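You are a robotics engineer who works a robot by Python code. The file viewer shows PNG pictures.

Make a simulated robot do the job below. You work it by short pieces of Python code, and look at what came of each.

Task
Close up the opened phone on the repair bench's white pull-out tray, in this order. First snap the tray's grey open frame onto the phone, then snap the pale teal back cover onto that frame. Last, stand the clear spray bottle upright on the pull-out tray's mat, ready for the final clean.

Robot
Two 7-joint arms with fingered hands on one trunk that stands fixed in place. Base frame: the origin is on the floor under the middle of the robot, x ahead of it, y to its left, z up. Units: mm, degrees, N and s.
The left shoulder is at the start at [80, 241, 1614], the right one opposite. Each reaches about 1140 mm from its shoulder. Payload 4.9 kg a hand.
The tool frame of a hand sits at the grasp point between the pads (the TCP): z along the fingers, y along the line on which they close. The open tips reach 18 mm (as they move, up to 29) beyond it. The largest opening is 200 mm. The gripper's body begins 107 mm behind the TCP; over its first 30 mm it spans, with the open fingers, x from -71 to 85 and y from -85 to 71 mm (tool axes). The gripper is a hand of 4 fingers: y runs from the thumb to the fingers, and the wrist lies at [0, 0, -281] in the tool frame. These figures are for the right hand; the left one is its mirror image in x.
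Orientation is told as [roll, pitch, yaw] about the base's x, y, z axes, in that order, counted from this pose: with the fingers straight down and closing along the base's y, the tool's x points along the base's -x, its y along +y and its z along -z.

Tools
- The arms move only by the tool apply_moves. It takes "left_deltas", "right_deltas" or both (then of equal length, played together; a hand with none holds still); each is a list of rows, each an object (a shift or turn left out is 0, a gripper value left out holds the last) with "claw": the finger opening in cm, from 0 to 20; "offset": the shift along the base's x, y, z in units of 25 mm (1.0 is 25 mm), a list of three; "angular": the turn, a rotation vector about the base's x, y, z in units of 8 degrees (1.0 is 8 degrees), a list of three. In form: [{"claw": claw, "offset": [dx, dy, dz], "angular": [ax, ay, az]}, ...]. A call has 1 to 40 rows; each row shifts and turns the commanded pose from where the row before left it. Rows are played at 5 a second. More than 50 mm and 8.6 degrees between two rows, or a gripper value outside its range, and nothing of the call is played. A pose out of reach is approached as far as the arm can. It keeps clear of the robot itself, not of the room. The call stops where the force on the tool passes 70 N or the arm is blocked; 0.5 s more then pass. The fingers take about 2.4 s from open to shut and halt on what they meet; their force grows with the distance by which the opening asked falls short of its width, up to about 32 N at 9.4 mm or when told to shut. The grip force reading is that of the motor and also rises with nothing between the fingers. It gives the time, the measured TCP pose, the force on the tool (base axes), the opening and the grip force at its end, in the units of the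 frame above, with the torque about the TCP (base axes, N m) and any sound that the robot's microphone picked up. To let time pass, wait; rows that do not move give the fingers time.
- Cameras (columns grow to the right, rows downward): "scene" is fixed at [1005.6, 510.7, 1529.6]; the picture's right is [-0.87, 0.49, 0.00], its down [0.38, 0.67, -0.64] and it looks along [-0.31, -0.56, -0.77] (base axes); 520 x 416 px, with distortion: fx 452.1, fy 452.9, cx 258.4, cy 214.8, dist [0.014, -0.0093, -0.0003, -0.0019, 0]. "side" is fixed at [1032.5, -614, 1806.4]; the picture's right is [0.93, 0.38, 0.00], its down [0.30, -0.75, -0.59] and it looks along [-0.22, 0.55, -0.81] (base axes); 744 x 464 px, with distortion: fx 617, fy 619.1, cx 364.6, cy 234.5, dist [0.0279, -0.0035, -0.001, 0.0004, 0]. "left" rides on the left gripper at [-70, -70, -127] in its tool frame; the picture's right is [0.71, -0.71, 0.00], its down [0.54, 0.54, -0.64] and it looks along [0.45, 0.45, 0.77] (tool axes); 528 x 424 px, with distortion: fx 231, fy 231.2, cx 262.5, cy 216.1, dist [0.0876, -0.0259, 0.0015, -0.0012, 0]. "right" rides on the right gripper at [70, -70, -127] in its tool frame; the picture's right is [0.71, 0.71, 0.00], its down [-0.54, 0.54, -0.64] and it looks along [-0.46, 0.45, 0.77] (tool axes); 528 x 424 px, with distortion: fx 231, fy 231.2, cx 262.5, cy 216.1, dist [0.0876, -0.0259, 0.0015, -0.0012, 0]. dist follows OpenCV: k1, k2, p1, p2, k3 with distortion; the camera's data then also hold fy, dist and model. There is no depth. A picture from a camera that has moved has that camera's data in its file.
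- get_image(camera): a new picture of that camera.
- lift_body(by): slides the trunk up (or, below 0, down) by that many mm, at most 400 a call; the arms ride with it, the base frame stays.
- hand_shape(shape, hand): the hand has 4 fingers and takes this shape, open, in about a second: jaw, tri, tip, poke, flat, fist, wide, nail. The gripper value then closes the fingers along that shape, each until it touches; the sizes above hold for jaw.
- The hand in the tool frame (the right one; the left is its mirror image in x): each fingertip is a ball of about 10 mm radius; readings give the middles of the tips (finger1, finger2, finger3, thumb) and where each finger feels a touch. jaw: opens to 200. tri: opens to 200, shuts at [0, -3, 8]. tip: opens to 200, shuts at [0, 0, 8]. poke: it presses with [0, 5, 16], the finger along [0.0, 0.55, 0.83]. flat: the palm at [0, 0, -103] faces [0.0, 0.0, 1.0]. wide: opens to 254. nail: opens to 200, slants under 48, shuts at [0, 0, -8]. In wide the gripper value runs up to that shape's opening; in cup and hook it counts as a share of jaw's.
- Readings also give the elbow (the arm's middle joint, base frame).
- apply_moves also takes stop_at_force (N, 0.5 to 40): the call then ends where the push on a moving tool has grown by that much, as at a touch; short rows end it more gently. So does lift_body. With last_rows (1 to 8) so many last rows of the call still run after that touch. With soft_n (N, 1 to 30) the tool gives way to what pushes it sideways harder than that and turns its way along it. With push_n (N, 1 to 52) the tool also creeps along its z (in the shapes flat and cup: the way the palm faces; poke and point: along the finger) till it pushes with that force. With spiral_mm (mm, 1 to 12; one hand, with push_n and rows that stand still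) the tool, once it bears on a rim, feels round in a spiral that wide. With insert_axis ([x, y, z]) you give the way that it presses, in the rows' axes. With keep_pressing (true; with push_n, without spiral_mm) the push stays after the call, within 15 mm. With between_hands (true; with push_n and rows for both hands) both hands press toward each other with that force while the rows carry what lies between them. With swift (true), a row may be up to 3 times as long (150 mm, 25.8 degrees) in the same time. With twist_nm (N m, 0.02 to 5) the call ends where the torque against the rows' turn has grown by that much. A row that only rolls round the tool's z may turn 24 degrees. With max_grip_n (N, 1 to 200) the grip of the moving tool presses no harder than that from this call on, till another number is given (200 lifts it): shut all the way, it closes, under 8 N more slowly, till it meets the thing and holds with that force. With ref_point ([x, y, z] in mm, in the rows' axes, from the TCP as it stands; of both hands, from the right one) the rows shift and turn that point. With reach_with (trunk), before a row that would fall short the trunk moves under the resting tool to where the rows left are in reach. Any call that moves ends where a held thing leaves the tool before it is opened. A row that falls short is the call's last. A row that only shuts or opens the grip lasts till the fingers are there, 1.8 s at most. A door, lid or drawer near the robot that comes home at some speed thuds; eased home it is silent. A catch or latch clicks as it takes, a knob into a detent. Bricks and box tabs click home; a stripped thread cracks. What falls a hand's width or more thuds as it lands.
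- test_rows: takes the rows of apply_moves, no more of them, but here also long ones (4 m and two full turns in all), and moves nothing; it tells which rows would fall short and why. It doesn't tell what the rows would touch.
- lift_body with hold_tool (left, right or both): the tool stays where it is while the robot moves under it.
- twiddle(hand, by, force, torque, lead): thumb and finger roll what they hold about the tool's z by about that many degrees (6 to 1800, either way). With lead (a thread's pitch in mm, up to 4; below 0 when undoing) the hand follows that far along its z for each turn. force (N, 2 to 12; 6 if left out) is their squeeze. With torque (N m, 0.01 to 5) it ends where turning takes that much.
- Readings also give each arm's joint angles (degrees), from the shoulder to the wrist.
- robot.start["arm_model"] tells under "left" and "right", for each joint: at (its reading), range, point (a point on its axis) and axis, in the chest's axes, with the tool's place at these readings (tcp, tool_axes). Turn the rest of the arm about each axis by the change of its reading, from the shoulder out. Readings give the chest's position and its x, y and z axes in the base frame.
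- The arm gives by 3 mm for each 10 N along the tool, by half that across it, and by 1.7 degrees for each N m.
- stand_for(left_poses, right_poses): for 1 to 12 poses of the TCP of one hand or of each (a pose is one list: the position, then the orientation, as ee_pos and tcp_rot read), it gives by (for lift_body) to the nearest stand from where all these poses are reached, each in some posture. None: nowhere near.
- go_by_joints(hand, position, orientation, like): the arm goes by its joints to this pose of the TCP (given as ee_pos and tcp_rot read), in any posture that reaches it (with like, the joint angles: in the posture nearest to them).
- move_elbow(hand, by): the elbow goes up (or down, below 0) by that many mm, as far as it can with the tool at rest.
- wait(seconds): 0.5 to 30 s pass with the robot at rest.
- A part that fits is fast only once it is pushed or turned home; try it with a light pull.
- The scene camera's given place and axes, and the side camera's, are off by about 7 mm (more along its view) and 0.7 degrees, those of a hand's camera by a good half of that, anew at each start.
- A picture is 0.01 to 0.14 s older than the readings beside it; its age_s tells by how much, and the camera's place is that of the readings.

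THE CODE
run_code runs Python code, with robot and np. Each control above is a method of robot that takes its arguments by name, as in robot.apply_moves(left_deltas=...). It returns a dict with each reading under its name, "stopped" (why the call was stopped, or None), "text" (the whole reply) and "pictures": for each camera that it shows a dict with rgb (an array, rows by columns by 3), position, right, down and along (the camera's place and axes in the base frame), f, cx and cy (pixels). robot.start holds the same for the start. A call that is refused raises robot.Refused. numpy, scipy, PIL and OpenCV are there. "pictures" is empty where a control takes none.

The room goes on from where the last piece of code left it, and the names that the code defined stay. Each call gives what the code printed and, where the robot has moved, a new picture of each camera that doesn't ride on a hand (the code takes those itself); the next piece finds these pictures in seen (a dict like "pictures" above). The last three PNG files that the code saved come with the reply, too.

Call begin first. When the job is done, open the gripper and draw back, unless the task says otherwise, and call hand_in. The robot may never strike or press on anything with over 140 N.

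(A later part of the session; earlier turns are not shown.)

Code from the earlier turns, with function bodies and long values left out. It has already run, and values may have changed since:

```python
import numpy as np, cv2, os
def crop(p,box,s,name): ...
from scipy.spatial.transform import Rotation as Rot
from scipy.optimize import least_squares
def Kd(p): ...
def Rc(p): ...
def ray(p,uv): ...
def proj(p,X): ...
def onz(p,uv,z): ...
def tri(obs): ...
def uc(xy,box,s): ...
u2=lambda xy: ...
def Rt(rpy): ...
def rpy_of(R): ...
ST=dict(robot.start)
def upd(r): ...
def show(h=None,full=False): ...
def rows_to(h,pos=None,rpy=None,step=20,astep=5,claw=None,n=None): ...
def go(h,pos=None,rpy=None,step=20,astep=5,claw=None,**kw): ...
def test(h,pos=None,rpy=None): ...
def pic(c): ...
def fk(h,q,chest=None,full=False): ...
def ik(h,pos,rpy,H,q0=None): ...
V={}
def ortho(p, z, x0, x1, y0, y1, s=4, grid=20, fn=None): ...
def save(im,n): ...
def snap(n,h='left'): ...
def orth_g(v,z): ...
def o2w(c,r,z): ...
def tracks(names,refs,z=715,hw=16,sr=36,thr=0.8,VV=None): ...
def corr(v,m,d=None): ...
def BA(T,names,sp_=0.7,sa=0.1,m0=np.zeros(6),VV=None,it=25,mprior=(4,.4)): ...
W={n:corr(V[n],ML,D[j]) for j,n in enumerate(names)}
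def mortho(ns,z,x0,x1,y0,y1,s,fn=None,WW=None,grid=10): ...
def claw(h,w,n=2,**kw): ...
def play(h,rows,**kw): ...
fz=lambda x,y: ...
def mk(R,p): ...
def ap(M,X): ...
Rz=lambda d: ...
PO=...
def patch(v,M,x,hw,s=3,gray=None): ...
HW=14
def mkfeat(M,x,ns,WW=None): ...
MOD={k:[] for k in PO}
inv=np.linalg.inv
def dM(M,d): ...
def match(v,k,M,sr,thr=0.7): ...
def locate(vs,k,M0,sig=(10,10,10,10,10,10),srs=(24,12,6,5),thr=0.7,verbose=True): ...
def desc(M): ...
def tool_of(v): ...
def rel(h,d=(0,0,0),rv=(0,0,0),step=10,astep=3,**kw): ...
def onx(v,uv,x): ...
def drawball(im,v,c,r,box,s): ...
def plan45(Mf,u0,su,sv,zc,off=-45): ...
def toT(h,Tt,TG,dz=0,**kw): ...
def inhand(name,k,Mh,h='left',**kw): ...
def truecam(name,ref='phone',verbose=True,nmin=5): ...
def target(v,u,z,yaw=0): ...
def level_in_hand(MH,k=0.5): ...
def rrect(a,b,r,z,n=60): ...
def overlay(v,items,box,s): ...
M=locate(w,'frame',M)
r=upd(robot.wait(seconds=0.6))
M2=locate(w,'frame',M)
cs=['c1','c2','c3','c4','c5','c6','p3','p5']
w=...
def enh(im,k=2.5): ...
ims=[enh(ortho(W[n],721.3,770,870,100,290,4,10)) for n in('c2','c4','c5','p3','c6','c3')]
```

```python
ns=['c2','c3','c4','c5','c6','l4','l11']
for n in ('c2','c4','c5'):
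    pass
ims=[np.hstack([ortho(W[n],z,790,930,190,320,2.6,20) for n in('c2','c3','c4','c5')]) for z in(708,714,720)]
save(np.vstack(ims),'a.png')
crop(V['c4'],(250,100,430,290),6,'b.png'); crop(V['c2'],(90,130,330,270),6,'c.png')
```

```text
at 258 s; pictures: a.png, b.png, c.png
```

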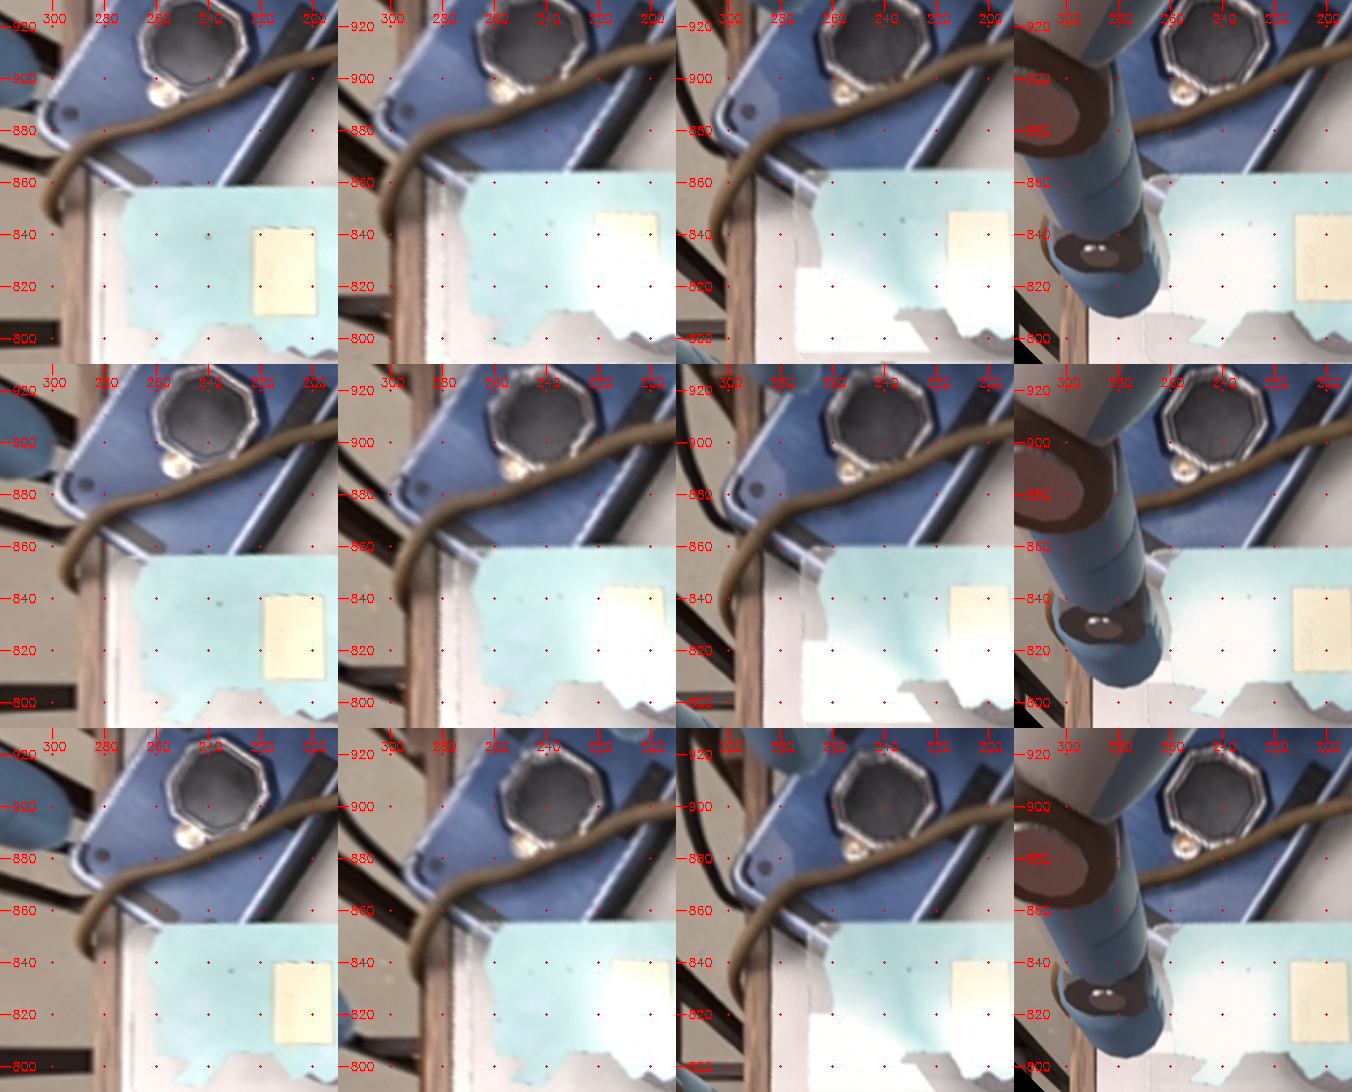

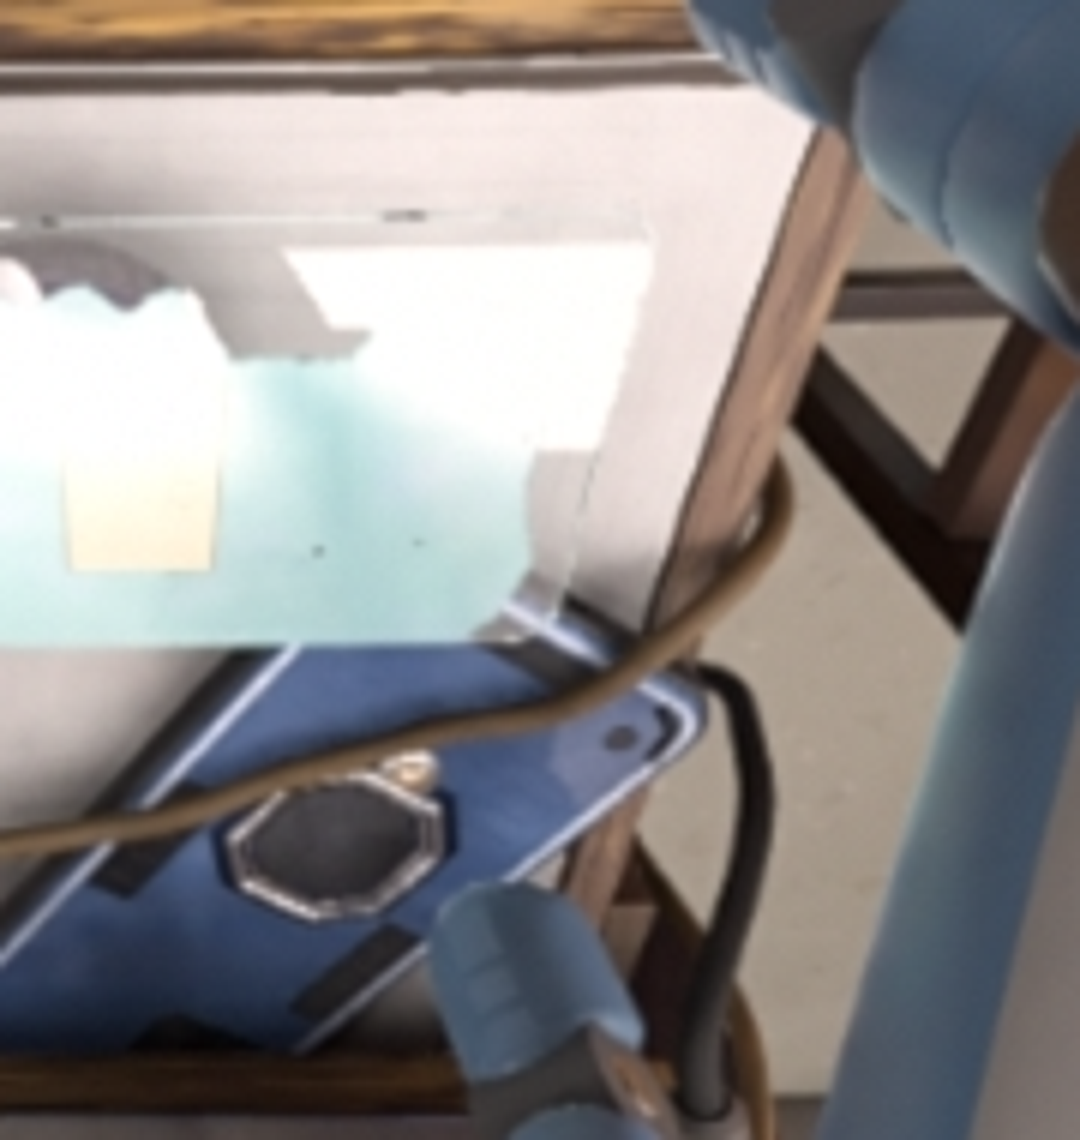

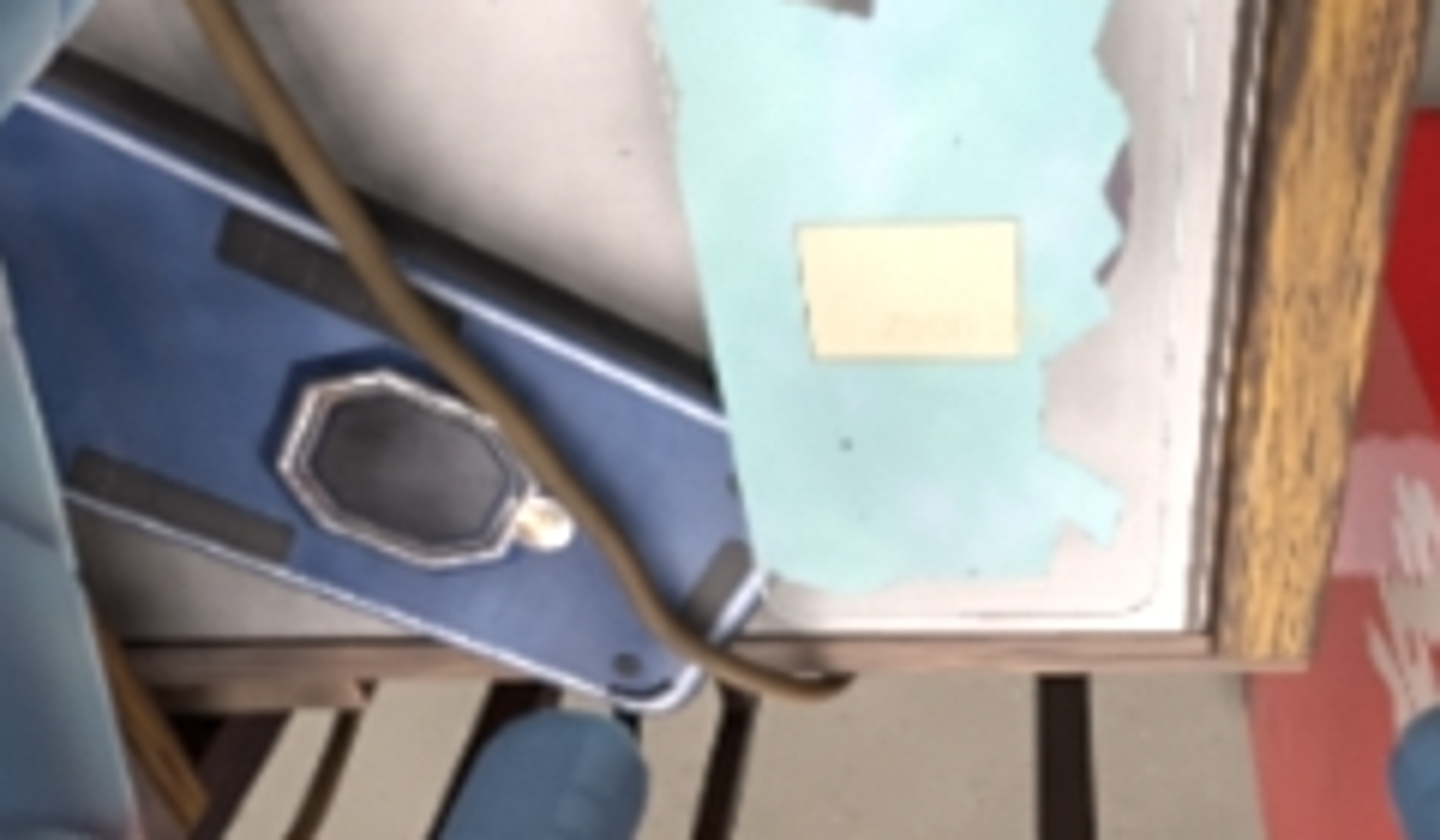

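```python
CO=mk(Rz(0.15),[0.7,-0.1,0])   # the true middle of the cover in its model's axes
Mc=PO['cover']@CO
TG=plan45(Mc,19,0,0,722.0); print(TG[:3,3],rpy_of(TG[:3,:3]))
go('left',[815,190,775],[0,0,-45]); claw('left',113)
go('left',TG[:3,3]+[0,0,25],rpy_of(TG[:3,:3]),step=8); snap('d1'); w,Tt=truecam('d1','cover')
toT('left',Tt,TG,10,step=3); snap('d2'); w,Tt=truecam('d2','cover'); print(ap(inv(Mc)@Tt,ST['left_fingertips']))
crop(V['d2'],(60,0,460,300),3,'a.png')
```

```text
[820.  209.2 730. ] [  0.    0.  -44.8]
cover n [11] res 0.12 [818.95 191.48 721.45  -0.02   0.     0.5 ] sd [0.08 0.22 0.4  0.08 0.08 0.12]
true tcp [820.2 208.8 753.7] [  0.07  -0.04 -45.15]
cover n [11] res 0.14 [819.96 191.62 721.62  -0.    -0.01   0.25] sd [0.06 0.14 0.26 0.08 0.08 0.09]
true tcp [819.9 209.4 739.6] [ -0.01  -0.13 -44.91]
[[ 46.7 -27.7   9.7]
 [ 46.2  65.8  10.9]
 [-47.2  66.5  10.3]
 [-46.7 -28.5  10.2]]
at 267 s; pictures: scene, side, a.png
```

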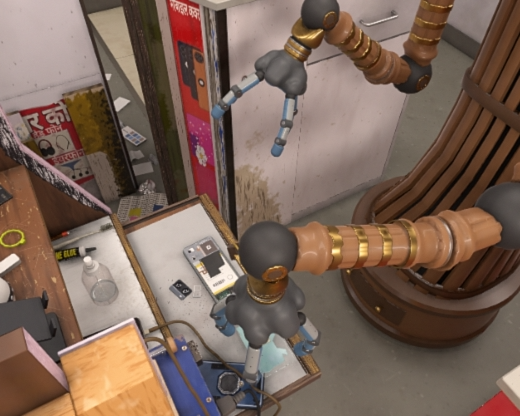

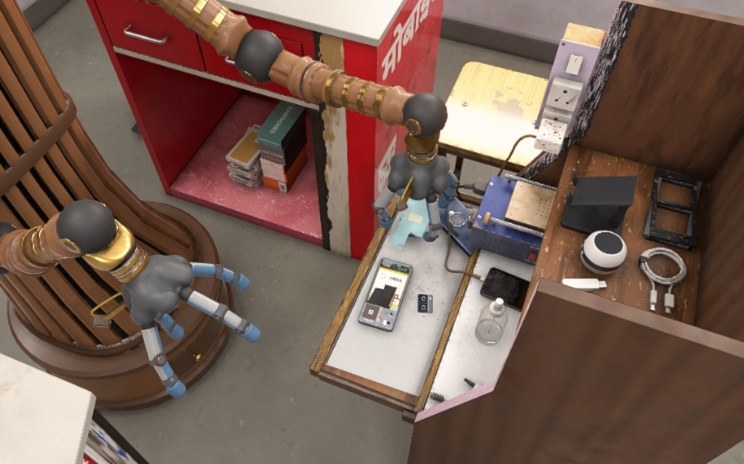

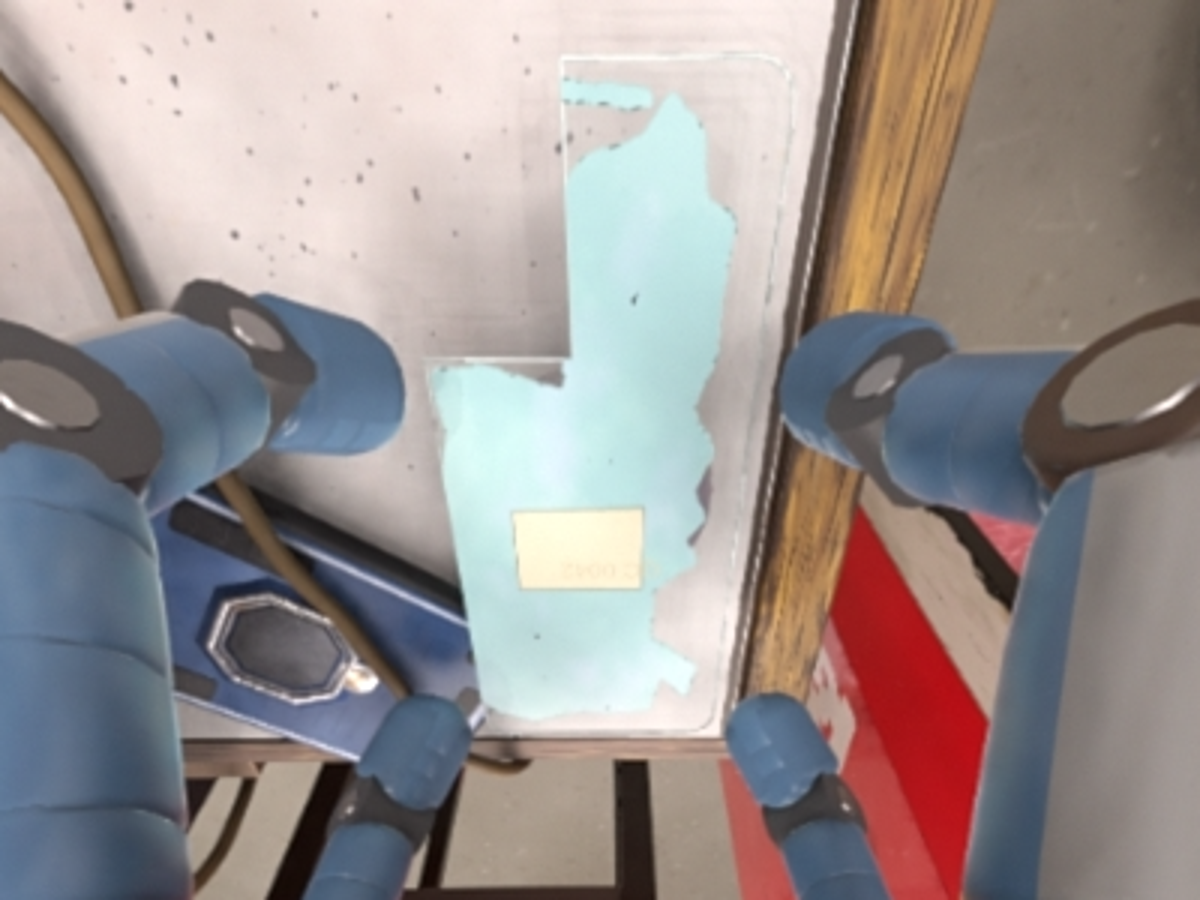

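```python
toT('left',Tt,TG,0,step=1.2,stop_at_force=2); snap('d3'); w,Tt=truecam('d3','cover'); print(ap(inv(Mc)@Tt,ST['left_fingertips']))
if abs(Tt[2,3]-TG[2,3])>0.5:
    toT('left',Tt,TG,0,step=0.5,stop_at_force=2); snap('d3'); w,Tt=truecam('d3','cover'); print(ap(inv(Mc)@Tt,ST['left_fingertips']))
MH=inv(Tt)@PO['cover']; print(desc(MH))
r=play('left',[{'claw':9.4},{},{},{},{}],max_grip_n=3.5); show('left')
V['d4']=pic('left'); MH=inhand('d4','cover',MH,sig=(3,3,1,.5,.5,2),srs=(12,6,5))
for i in range(3):
    r=rel('left',[0,0,1.7]); V['d5']=pic('left'); print(ST['t'],ST['left_finger_force'],ST['left_gripper_width']); MH2=inhand('d5','cover',MH,sig=(3,3,3,2,2,2),srs=(12,6,5))
    if r['stopped'] or abs(MH2[2,3]-MH[2,3])>1.5: break
crop(V['d5'],(60,0,460,300),3,'a.png')
```

```text
>> left_touch: [-, [-0.1, 66.5, 19.6], -, -]
cover n [10] res 0.16 [819.69 189.81 722.56  -0.01  -0.02   0.17] sd [0.06 0.16 0.28 0.08 0.08 0.09]
true tcp [819.9 209.1 729.4] [ -0.08  -0.04 -44.39]
[[ 47.1 -27.5  -0.7]
 [ 45.8  66.    0.6]
 [-47.6  65.9   0.1]
 [-46.2 -29.1   0.1]]
  >> left_touch: [-, [5.2, 67.0, 18.7], -, -]
cover n [9] res 0.1 [819.3  190.64 721.92   0.    -0.03   0.17] sd [0.08 0.22 0.36 0.08 0.08 0.12]
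true tcp [820.  209.4 729.8] [ -0.06   0.05 -44.88]
[[ 46.8 -27.7  -0.4]
 [ 46.3  65.8   1. ]
 [-47.1  66.5   0.6]
 [-46.5 -28.5   0.4]]
[ -12.98  -13.96    8.48 -179.99    0.07  135.12]
  >> left_touch: [[-53.6, -4.6, 8.2], [4.5, 54.1, 8.9], [53.0, 6.0, 8.5], [-6.2, -54.1, 7.6]]
left pos [819.8, 208.8, 729.5] rot [0.0, 0.0, -44.8] F [-0.2, -0.3, 0.2] M [-0.02, 0.04, 0.01] w 99.7 gf 3.4 elb [418.0, 303.7, 960.7] q [14.4, 45.0, -33.1, 63.5, 23.2, -102.2, 60.8]
t 272.8 stopped None chest [3.9, -0.4, 1255.4]
cover n [12] res 0.16 [-13.4  -13.74   8.84 179.77   0.32 135.1 ] sd [0.17 0.17 0.46 0.35 0.42 0.11]
  >> left_touch: [[-54.1, -5.9, 8.6], [5.2, 54.3, 7.9], [53.0, 6.4, 9.0], [-6.1, -54.3, 8.0]]
273.3 3.5 100.1
cover n [12] res 0.14 [-13.59 -14.01   8.35 179.49   0.47 135.35] sd [0.19 0.16 0.48 0.44 0.46 0.11]
  >> left_touch: [[-53.6, -6.2, 8.2], [4.8, 53.8, 7.8], [53.5, 6.2, 8.8], [-5.8, -54.5, 7.5]]
274.0 3.3 100.1
cover n [11] res 0.17 [-13.67 -14.11   8.25 179.42   0.96 135.27] sd [0.21 0.19 0.53 0.47 0.44 0.13]
  >> left_touch: [[-54.2, -6.4, 8.4], [5.6, 54.0, 9.3], [52.4, 4.8, 9.3], [-6.0, -53.8, 8.1]]
274.7 2.8 100.0
cover n [11] res 0.13 [ -13.02  -13.5     9.64 -179.94    0.46  135.21] sd [0.15 0.16 0.43 0.43 0.48 0.11]
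at 275 s; pictures: scene, side, a.png
```

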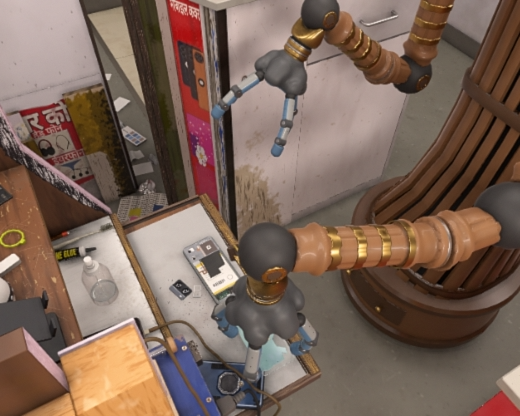

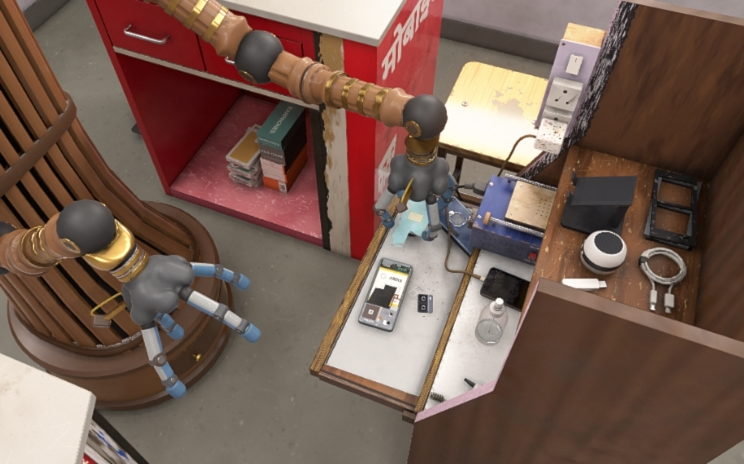

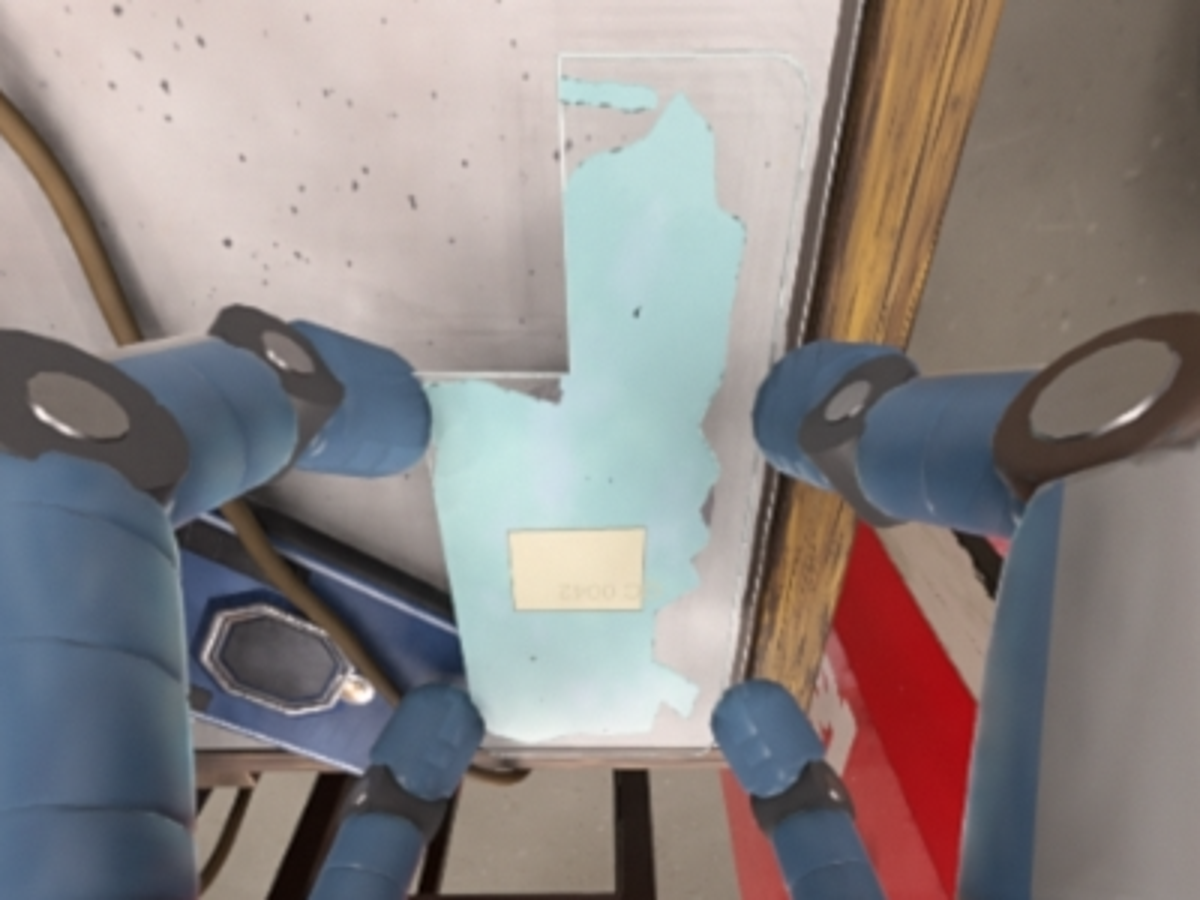

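```python
MH=mk(MH[:3,:3],[-13.4,-13.9,8.4])
PO['frame']=mk(Rz(3.85),[828.7,7.6,709.2])
rel('left',[0,0,10],step=2.5)
def ctarget(v,u,z,yaw=0,roll=0): return PO['frame']@mk(Rz(yaw)@Rot.from_euler('x',roll,degrees=True).as_matrix(),[v,u,z])@inv(CO)
TG=ctarget(0,0,25)@inv(MH); print(TG[:3,3],rpy_of(TG[:3,:3]))
V['d6']=pic('left'); Tt=tool_of(V['d6'])
toT('left',Tt,TG,0,step=9,astep=1); snap('d7'); show('left'); print(ST['left_touch'])
MH2=inhand('d7','cover',MH,sig=(1,1,.4,.4,.4,1),srs=(12,6,5))
w,Tt=truecam('d7','frame')
crop(V['d7'],(130,0,400,270),4,'a.png')
```

```text
>> left_touch: [[-53.4, -5.9, 8.5], [6.0, 54.6, 9.0], [52.5, 5.3, 9.1], [-6.3, -53.7, 7.1]]
[827.1  26.9 742.7] [ -0.1   0.4 -41.2]
  >> left_touch: [[-53.5, -6.3, 8.5], [5.6, 53.9, 9.9], [53.2, 4.7, 8.7], [-6.3, -54.0, 9.5]]
left pos [828.9, 25.1, 742.4] rot [-0.2, 0.4, -41.2] F [0.3, -0.3, 0.0] M [-0.02, -0.01, 0.01] w 99.9 gf 3.5 elb [448.7, 200.1, 1003.8] q [-3.0, 51.4, -30.9, 52.1, 23.8, -98.6, 76.0]
t 281.0 stopped None chest [4.6, -0.6, 1254.1]
[[-54.0, -6.6, 8.9], [5.8, 53.7, 8.7], [53.6, 4.7, 9.1], [-5.4, -53.9, 8.8]]
cover n [8] res 0.12 [-13.51 -14.14   8.58 179.5    0.55 134.98] sd [0.13 0.16 0.34 0.3  0.41 0.14]
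frame n [16] res 0.18 [828.37   7.63 710.15   2.07  -0.13   3.93] sd [0.07 0.05 0.28 0.23 0.08 0.06]
true tcp [828.3  27.2 739.2] [ -1.74  -0.93 -41.21]
at 281 s; pictures: scene, side, a.png
```

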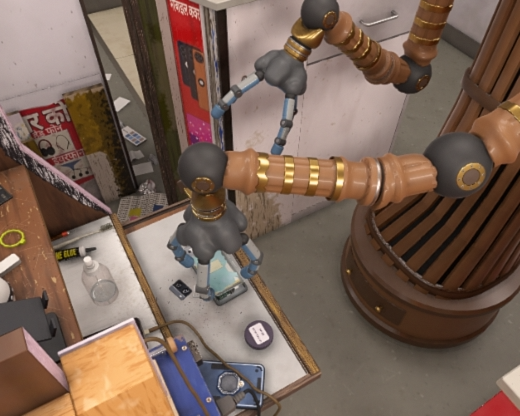

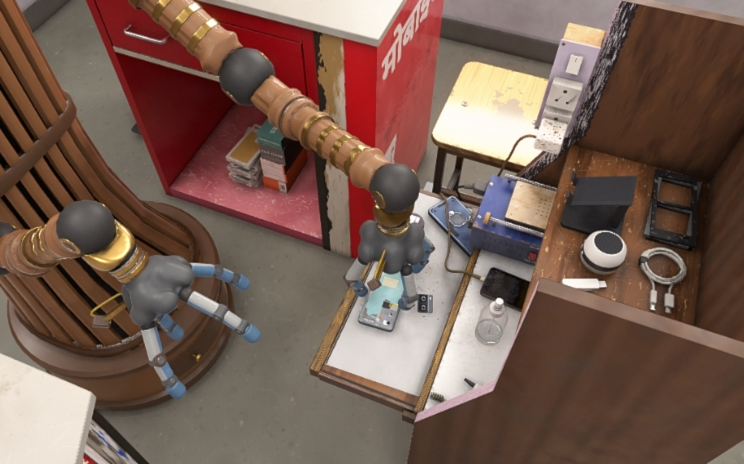

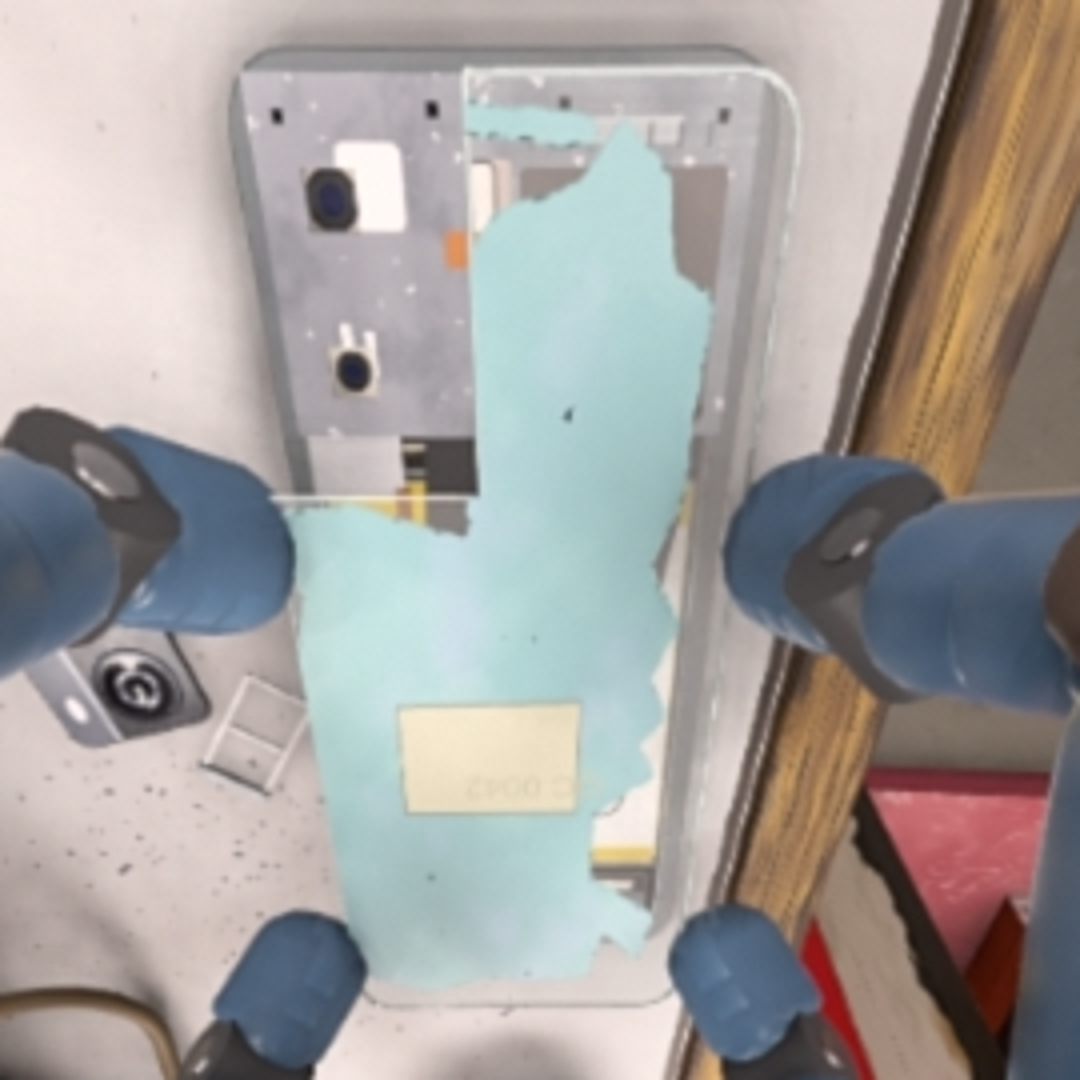

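```python
def locate(vs,k,M0,sig=(10,10,10,10,10,10),srs=(24,12,6,5),thr=0.7,verbose=True):
    if isinstance(vs,dict): vs=[vs]
    d=np.zeros(6)
    for sr in srs:
        ms=[match(v,k,dM(M0,d),sr,thr) for v in vs]
        if sum(map(len,ms))<3: print('too few');return dM(M0,d)
        c=max(1.5,sr/3)
        def f0(d): return np.concatenate([((proj(v,ap(dM(M0,d),np.array([m[0] for m in mm])))-np.array([m[1] for m in mm]))/.25).ravel() for v,mm in zip(vs,ms) if mm])
        def f(d):
            e=f0(d);return np.r_[np.sign(e)*c*np.sqrt(np.log1p((e/c)**2)),d/np.array(sig)]
        s=least_squares(f,d);d=s.x
    M=dM(M0,d)
    if verbose:
        sd=np.sqrt(np.diag(inv(s.jac.T@s.jac)));print(k,'n',[len(m) for m in ms],'res',round(np.median(abs(f0(d)))*.25,2),desc(M),'sd',np.array2string(sd,precision=2))
    return M
Ms={n:locate(W[n],'frame',mk(Rz(3.85),[827.4,8.9,709.2]),sig=(3,3,.5,.1,.1,1)) for n in('n4','n3')}
MOD['seat']=[]
for x in ([28.7,-73.5,0],[8.5,-73.9,0],[25,-65.5,0],[16,-70.5,0],[16,-61,0],[23,-70.5,0],[25,-44.5,0],[24,-50,0],[9,-57,0],[12,-36,0],[32,-36,0],[17,-36,0],[12,-76.5,0],[31.5,-77,0],[34,-78,0],[-30,-73.5,0],[-9,-74.5,0]):
    ps=[patch(W[n],Ms[n],np.array(x,float),HW) for n in Ms];ps=[(p-p.mean())/p.std() for p in ps];m=np.mean(ps,0);MOD['seat'].append((np.array(x,float),m.astype(np.float32),m.std()))
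PO['seat']=PO['frame']
w,Tt=truecam('d7','seat'); print('cover in frame',desc(inv(PO['frame'])@Tt@MH@CO))
save(overlay(w,[(ap(PO['frame'],rrect(36.5,80.5,7.5,-0.5)),(0,255,0)),(ap(Tt@MH@CO,rrect(34.7,78,6.5,0)),(255,0,0))],(130,0,400,270),4),'a.png')
save(ortho(W['n4'],709.2,780,880,-85,100,8,10),'b.png'); print(desc(Ms['n4']))
```

```text
frame n [39] res 0.1 [827.15   9.4  709.28   0.07   0.01   3.91] sd [0.06 0.05 0.18 0.08 0.1  0.05]
frame n [36] res 0.11 [827.16   8.43 710.01   0.07  -0.     3.81] sd [0.05 0.05 0.14 0.08 0.09 0.04]
seat n [14] res 0.17 [828.43   7.77 707.77   0.01   0.     3.86] sd [0.12 0.07 0.33 0.08 0.08 0.09]
true tcp [828.2  25.9 742.2] [ -0.19   0.43 -41.14]
cover in frame [ 1.   -1.04 24.59 -0.06  0.12  0.06]
[827.15   9.4  709.28   0.07   0.01   3.91]
at 281 s; pictures: a.png, b.png
```

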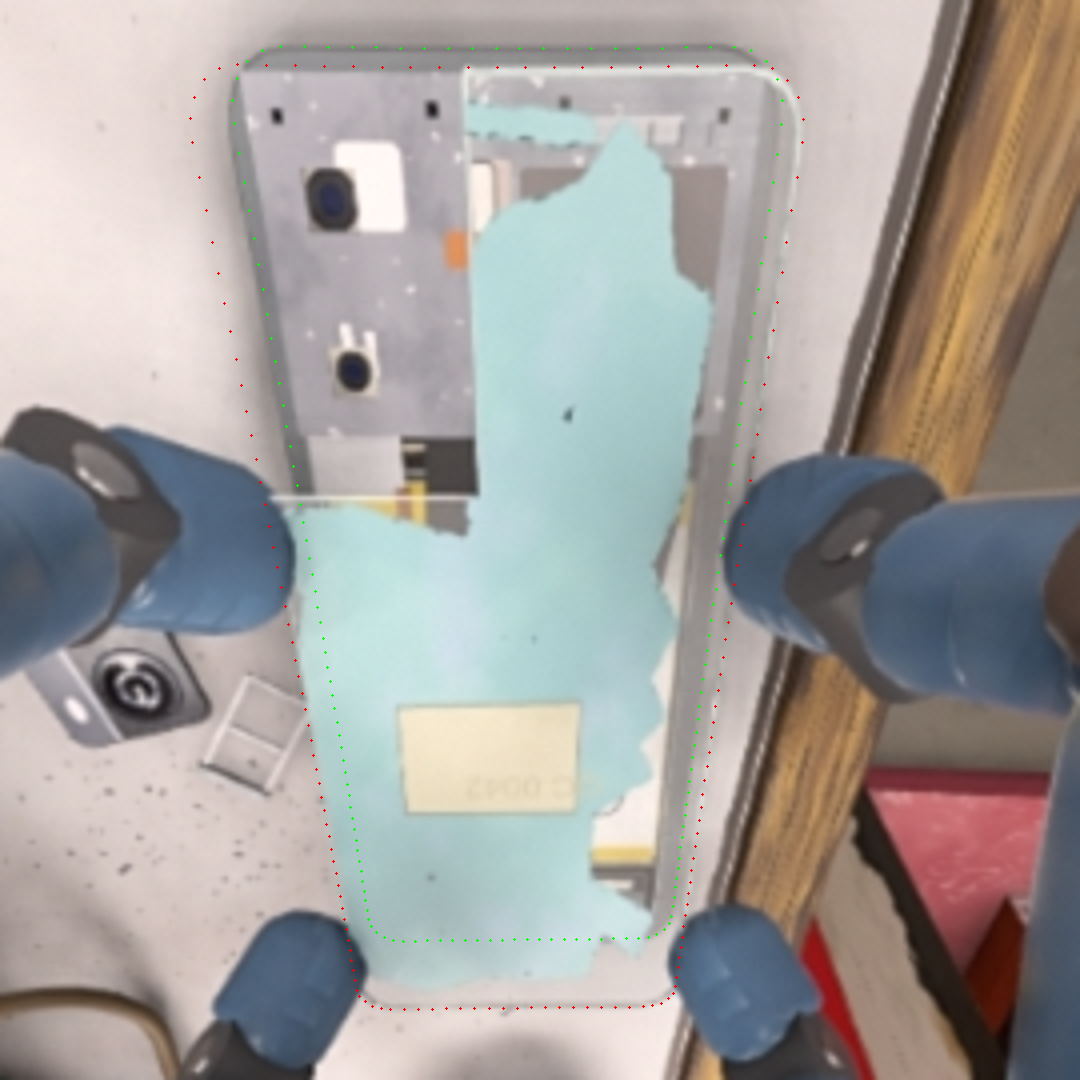

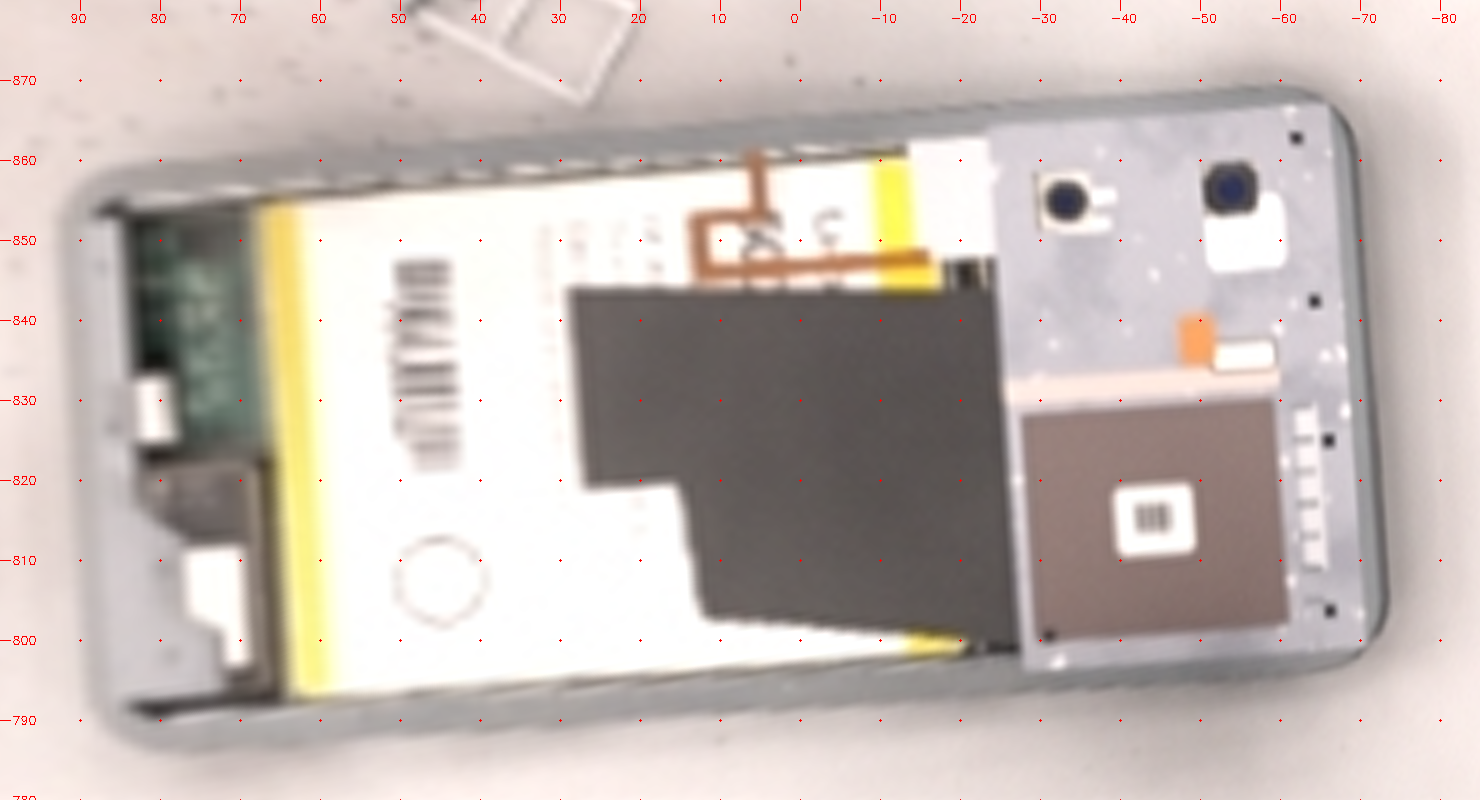

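```python
FC=mk(np.eye(3),[0.25,0.2,0])
def ctarget(v,u,z,yaw=0,roll=0): return PO['frame']@FC@mk(Rz(yaw)@Rot.from_euler('x',roll,degrees=True).as_matrix(),[v,u,z])@inv(CO)
def state(n):
    snap(n); w,Tt=truecam(n,'seat'); print('cover in frame',desc(inv(PO['frame']@FC)@Tt@MH@CO),ST['left_touch'],ST.get('left_mean force')); return w,Tt
MH=mk(MH[:3,:3],[-13.45,-14.05,8.5])
toT('left',Tt,ctarget(0,0,13)@inv(MH),0,step=2,stop_at_force=2); w,Tt=state('d8')
toT('left',Tt,ctarget(0,0,8.5)@inv(MH),0,step=1,stop_at_force=2); w,Tt=state('d9')
inhand('d9','cover',MH,sig=(1,1,.4,.4,.4,1),srs=(12,6,5))
save(overlay(w,[(ap(PO['frame']@FC,rrect(36.7,80.5,7.5,-0.5)),(0,255,0)),(ap(Tt@MH@CO,rrect(34.7,78,6.5,0)),(255,0,0))],(130,0,400,270),4),'a.png')
```

```text
>> left_touch: [[-54.2, -6.5, 9.5], [6.7, 53.6, 8.7], [53.4, 5.2, 9.3], [-5.6, -53.3, 8.7]]
seat n [14] res 0.18 [828.96   8.64 707.47   0.02   0.01   3.9 ] sd [0.1  0.05 0.29 0.08 0.08 0.08]
true tcp [827.8  26.7 730.5] [ -0.13   0.37 -41.25]
cover in frame [ 0.3  -0.58 12.7  -0.06  0.03 -0.05] [[-53.7, -6.1, 8.9], [6.0, 54.7, 8.3], [52.9, 4.5, 9.1], [-5.2, -54.0, 8.2]] [-0.29, 0.13, -0.14]
  >> left_touch: [[-53.2, -6.5, 8.9], [7.0, 54.1, 7.9], [53.1, 4.9, 9.0], [-6.0, -53.9, 8.8]]
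seat n [15] res 0.18 [829.99   9.06 708.5    0.01   0.01   3.92] sd [0.11 0.06 0.31 0.08 0.08 0.09]
true tcp [827.3  27.3 727.5] [ -0.05   0.48 -41.22]
cover in frame [-0.14  0.02  9.65  0.07  0.06 -0.02] [[-53.6, -5.6, 9.6], [6.3, 53.7, 11.0], [53.1, 5.2, 8.8], [-6.7, -54.1, 8.4]] [0.52, 0.07, 0.3]
cover n [7] res 0.1 [-13.51 -13.98   8.74 179.68   0.39 135.09] sd [0.11 0.13 0.3  0.29 0.32 0.12]
at 285 s; pictures: scene, side, a.png
```

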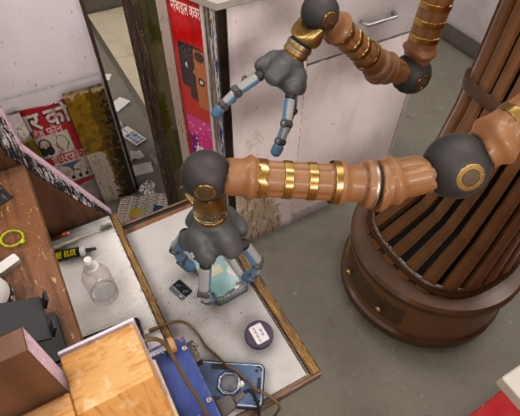

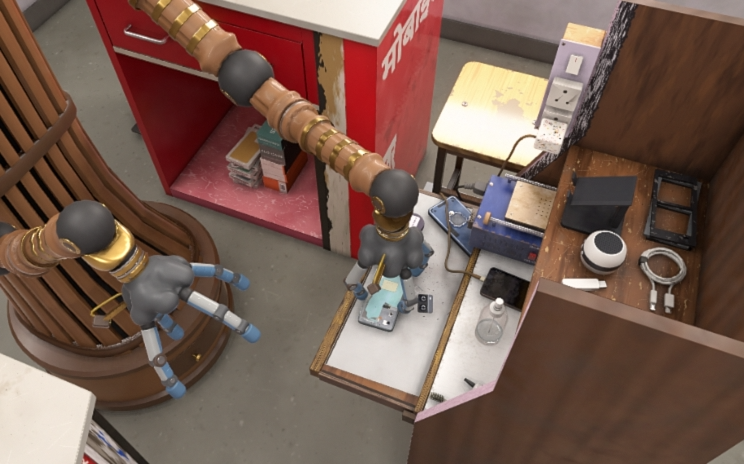

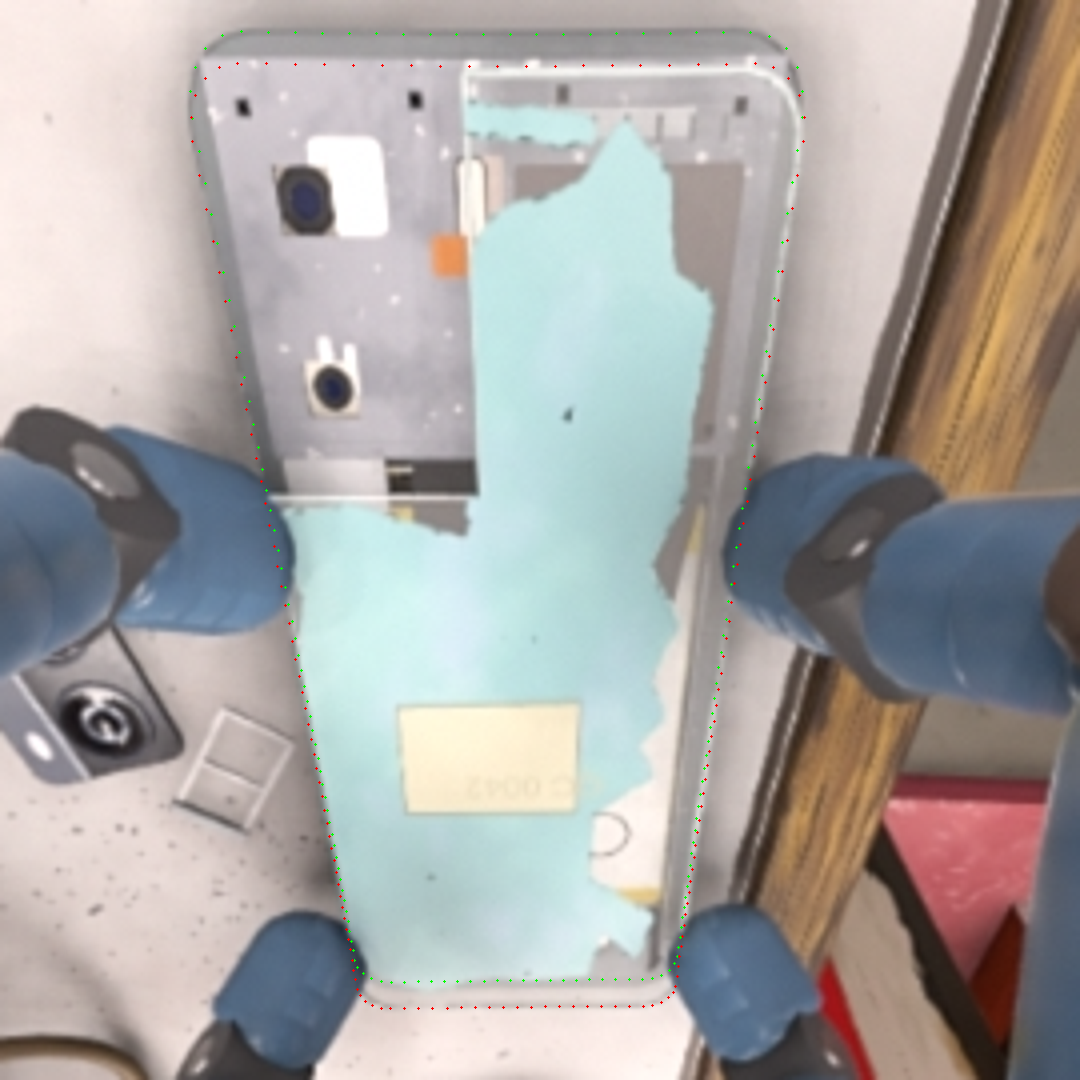

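```python
toT('left',Tt,ctarget(0,-0.3,7.3)@inv(MH),0,step=0.5,stop_at_force=1.8); w,Tt=state('d10')
for i in range(4):
    if ST['left_mean force'][2]>0.9: break
    e=(inv(PO['frame']@FC)@Tt@MH@CO)[:3,3]
    rel('left',PO['frame'][:3,:3]@np.array([-e[0]*.7,(-0.3-e[1])*.7,-0.6]),step=1); w,Tt=state('d10')
save(overlay(w,[(ap(PO['frame']@FC,rrect(36.7,80.5,7.5,-0.5)),(0,255,0))],(130,0,400,270),4),'a.png')
```

```text
>> left_touch: [[-55.1, -5.1, 11.0], [5.5, 54.5, 9.1], [53.1, 5.8, 8.6], [-5.7, -54.1, 9.0]]
seat n [14] res 0.18 [829.15   8.63 709.6    0.    -0.     3.92] sd [0.11 0.06 0.34 0.08 0.08 0.09]
true tcp [827.3  26.6 725.2] [ -0.09   0.25 -41.24]
cover in frame [-0.14 -0.71  7.46 -0.12 -0.08 -0.04] [[-55.1, -4.6, 10.9], [5.2, 53.5, 8.6], [53.2, 5.1, 9.2], [-6.7, -54.2, 8.9]] [0.38, -0.45, 0.38]
  >> left_touch: [[-55.5, -5.4, 11.4], [5.8, 53.7, 9.0], [52.7, 4.4, 8.7], [-6.0, -53.5, 9.0]]
seat n [13] res 0.12 [829.14   8.31 707.65   0.01   0.     3.94] sd [0.11 0.06 0.34 0.08 0.08 0.09]
true tcp [827.7  26.5 724.5] [ -0.12   0.18 -41.24]
cover in frame [ 0.28 -0.79  6.82 -0.19 -0.11 -0.04] [[-54.8, -4.8, 10.5], [5.7, 54.8, 9.0], [53.0, 5.8, 8.4], [-5.9, -54.5, 9.8]] [0.44, 0.36, 1.02]
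at 288 s; pictures: scene, side, a.png
```

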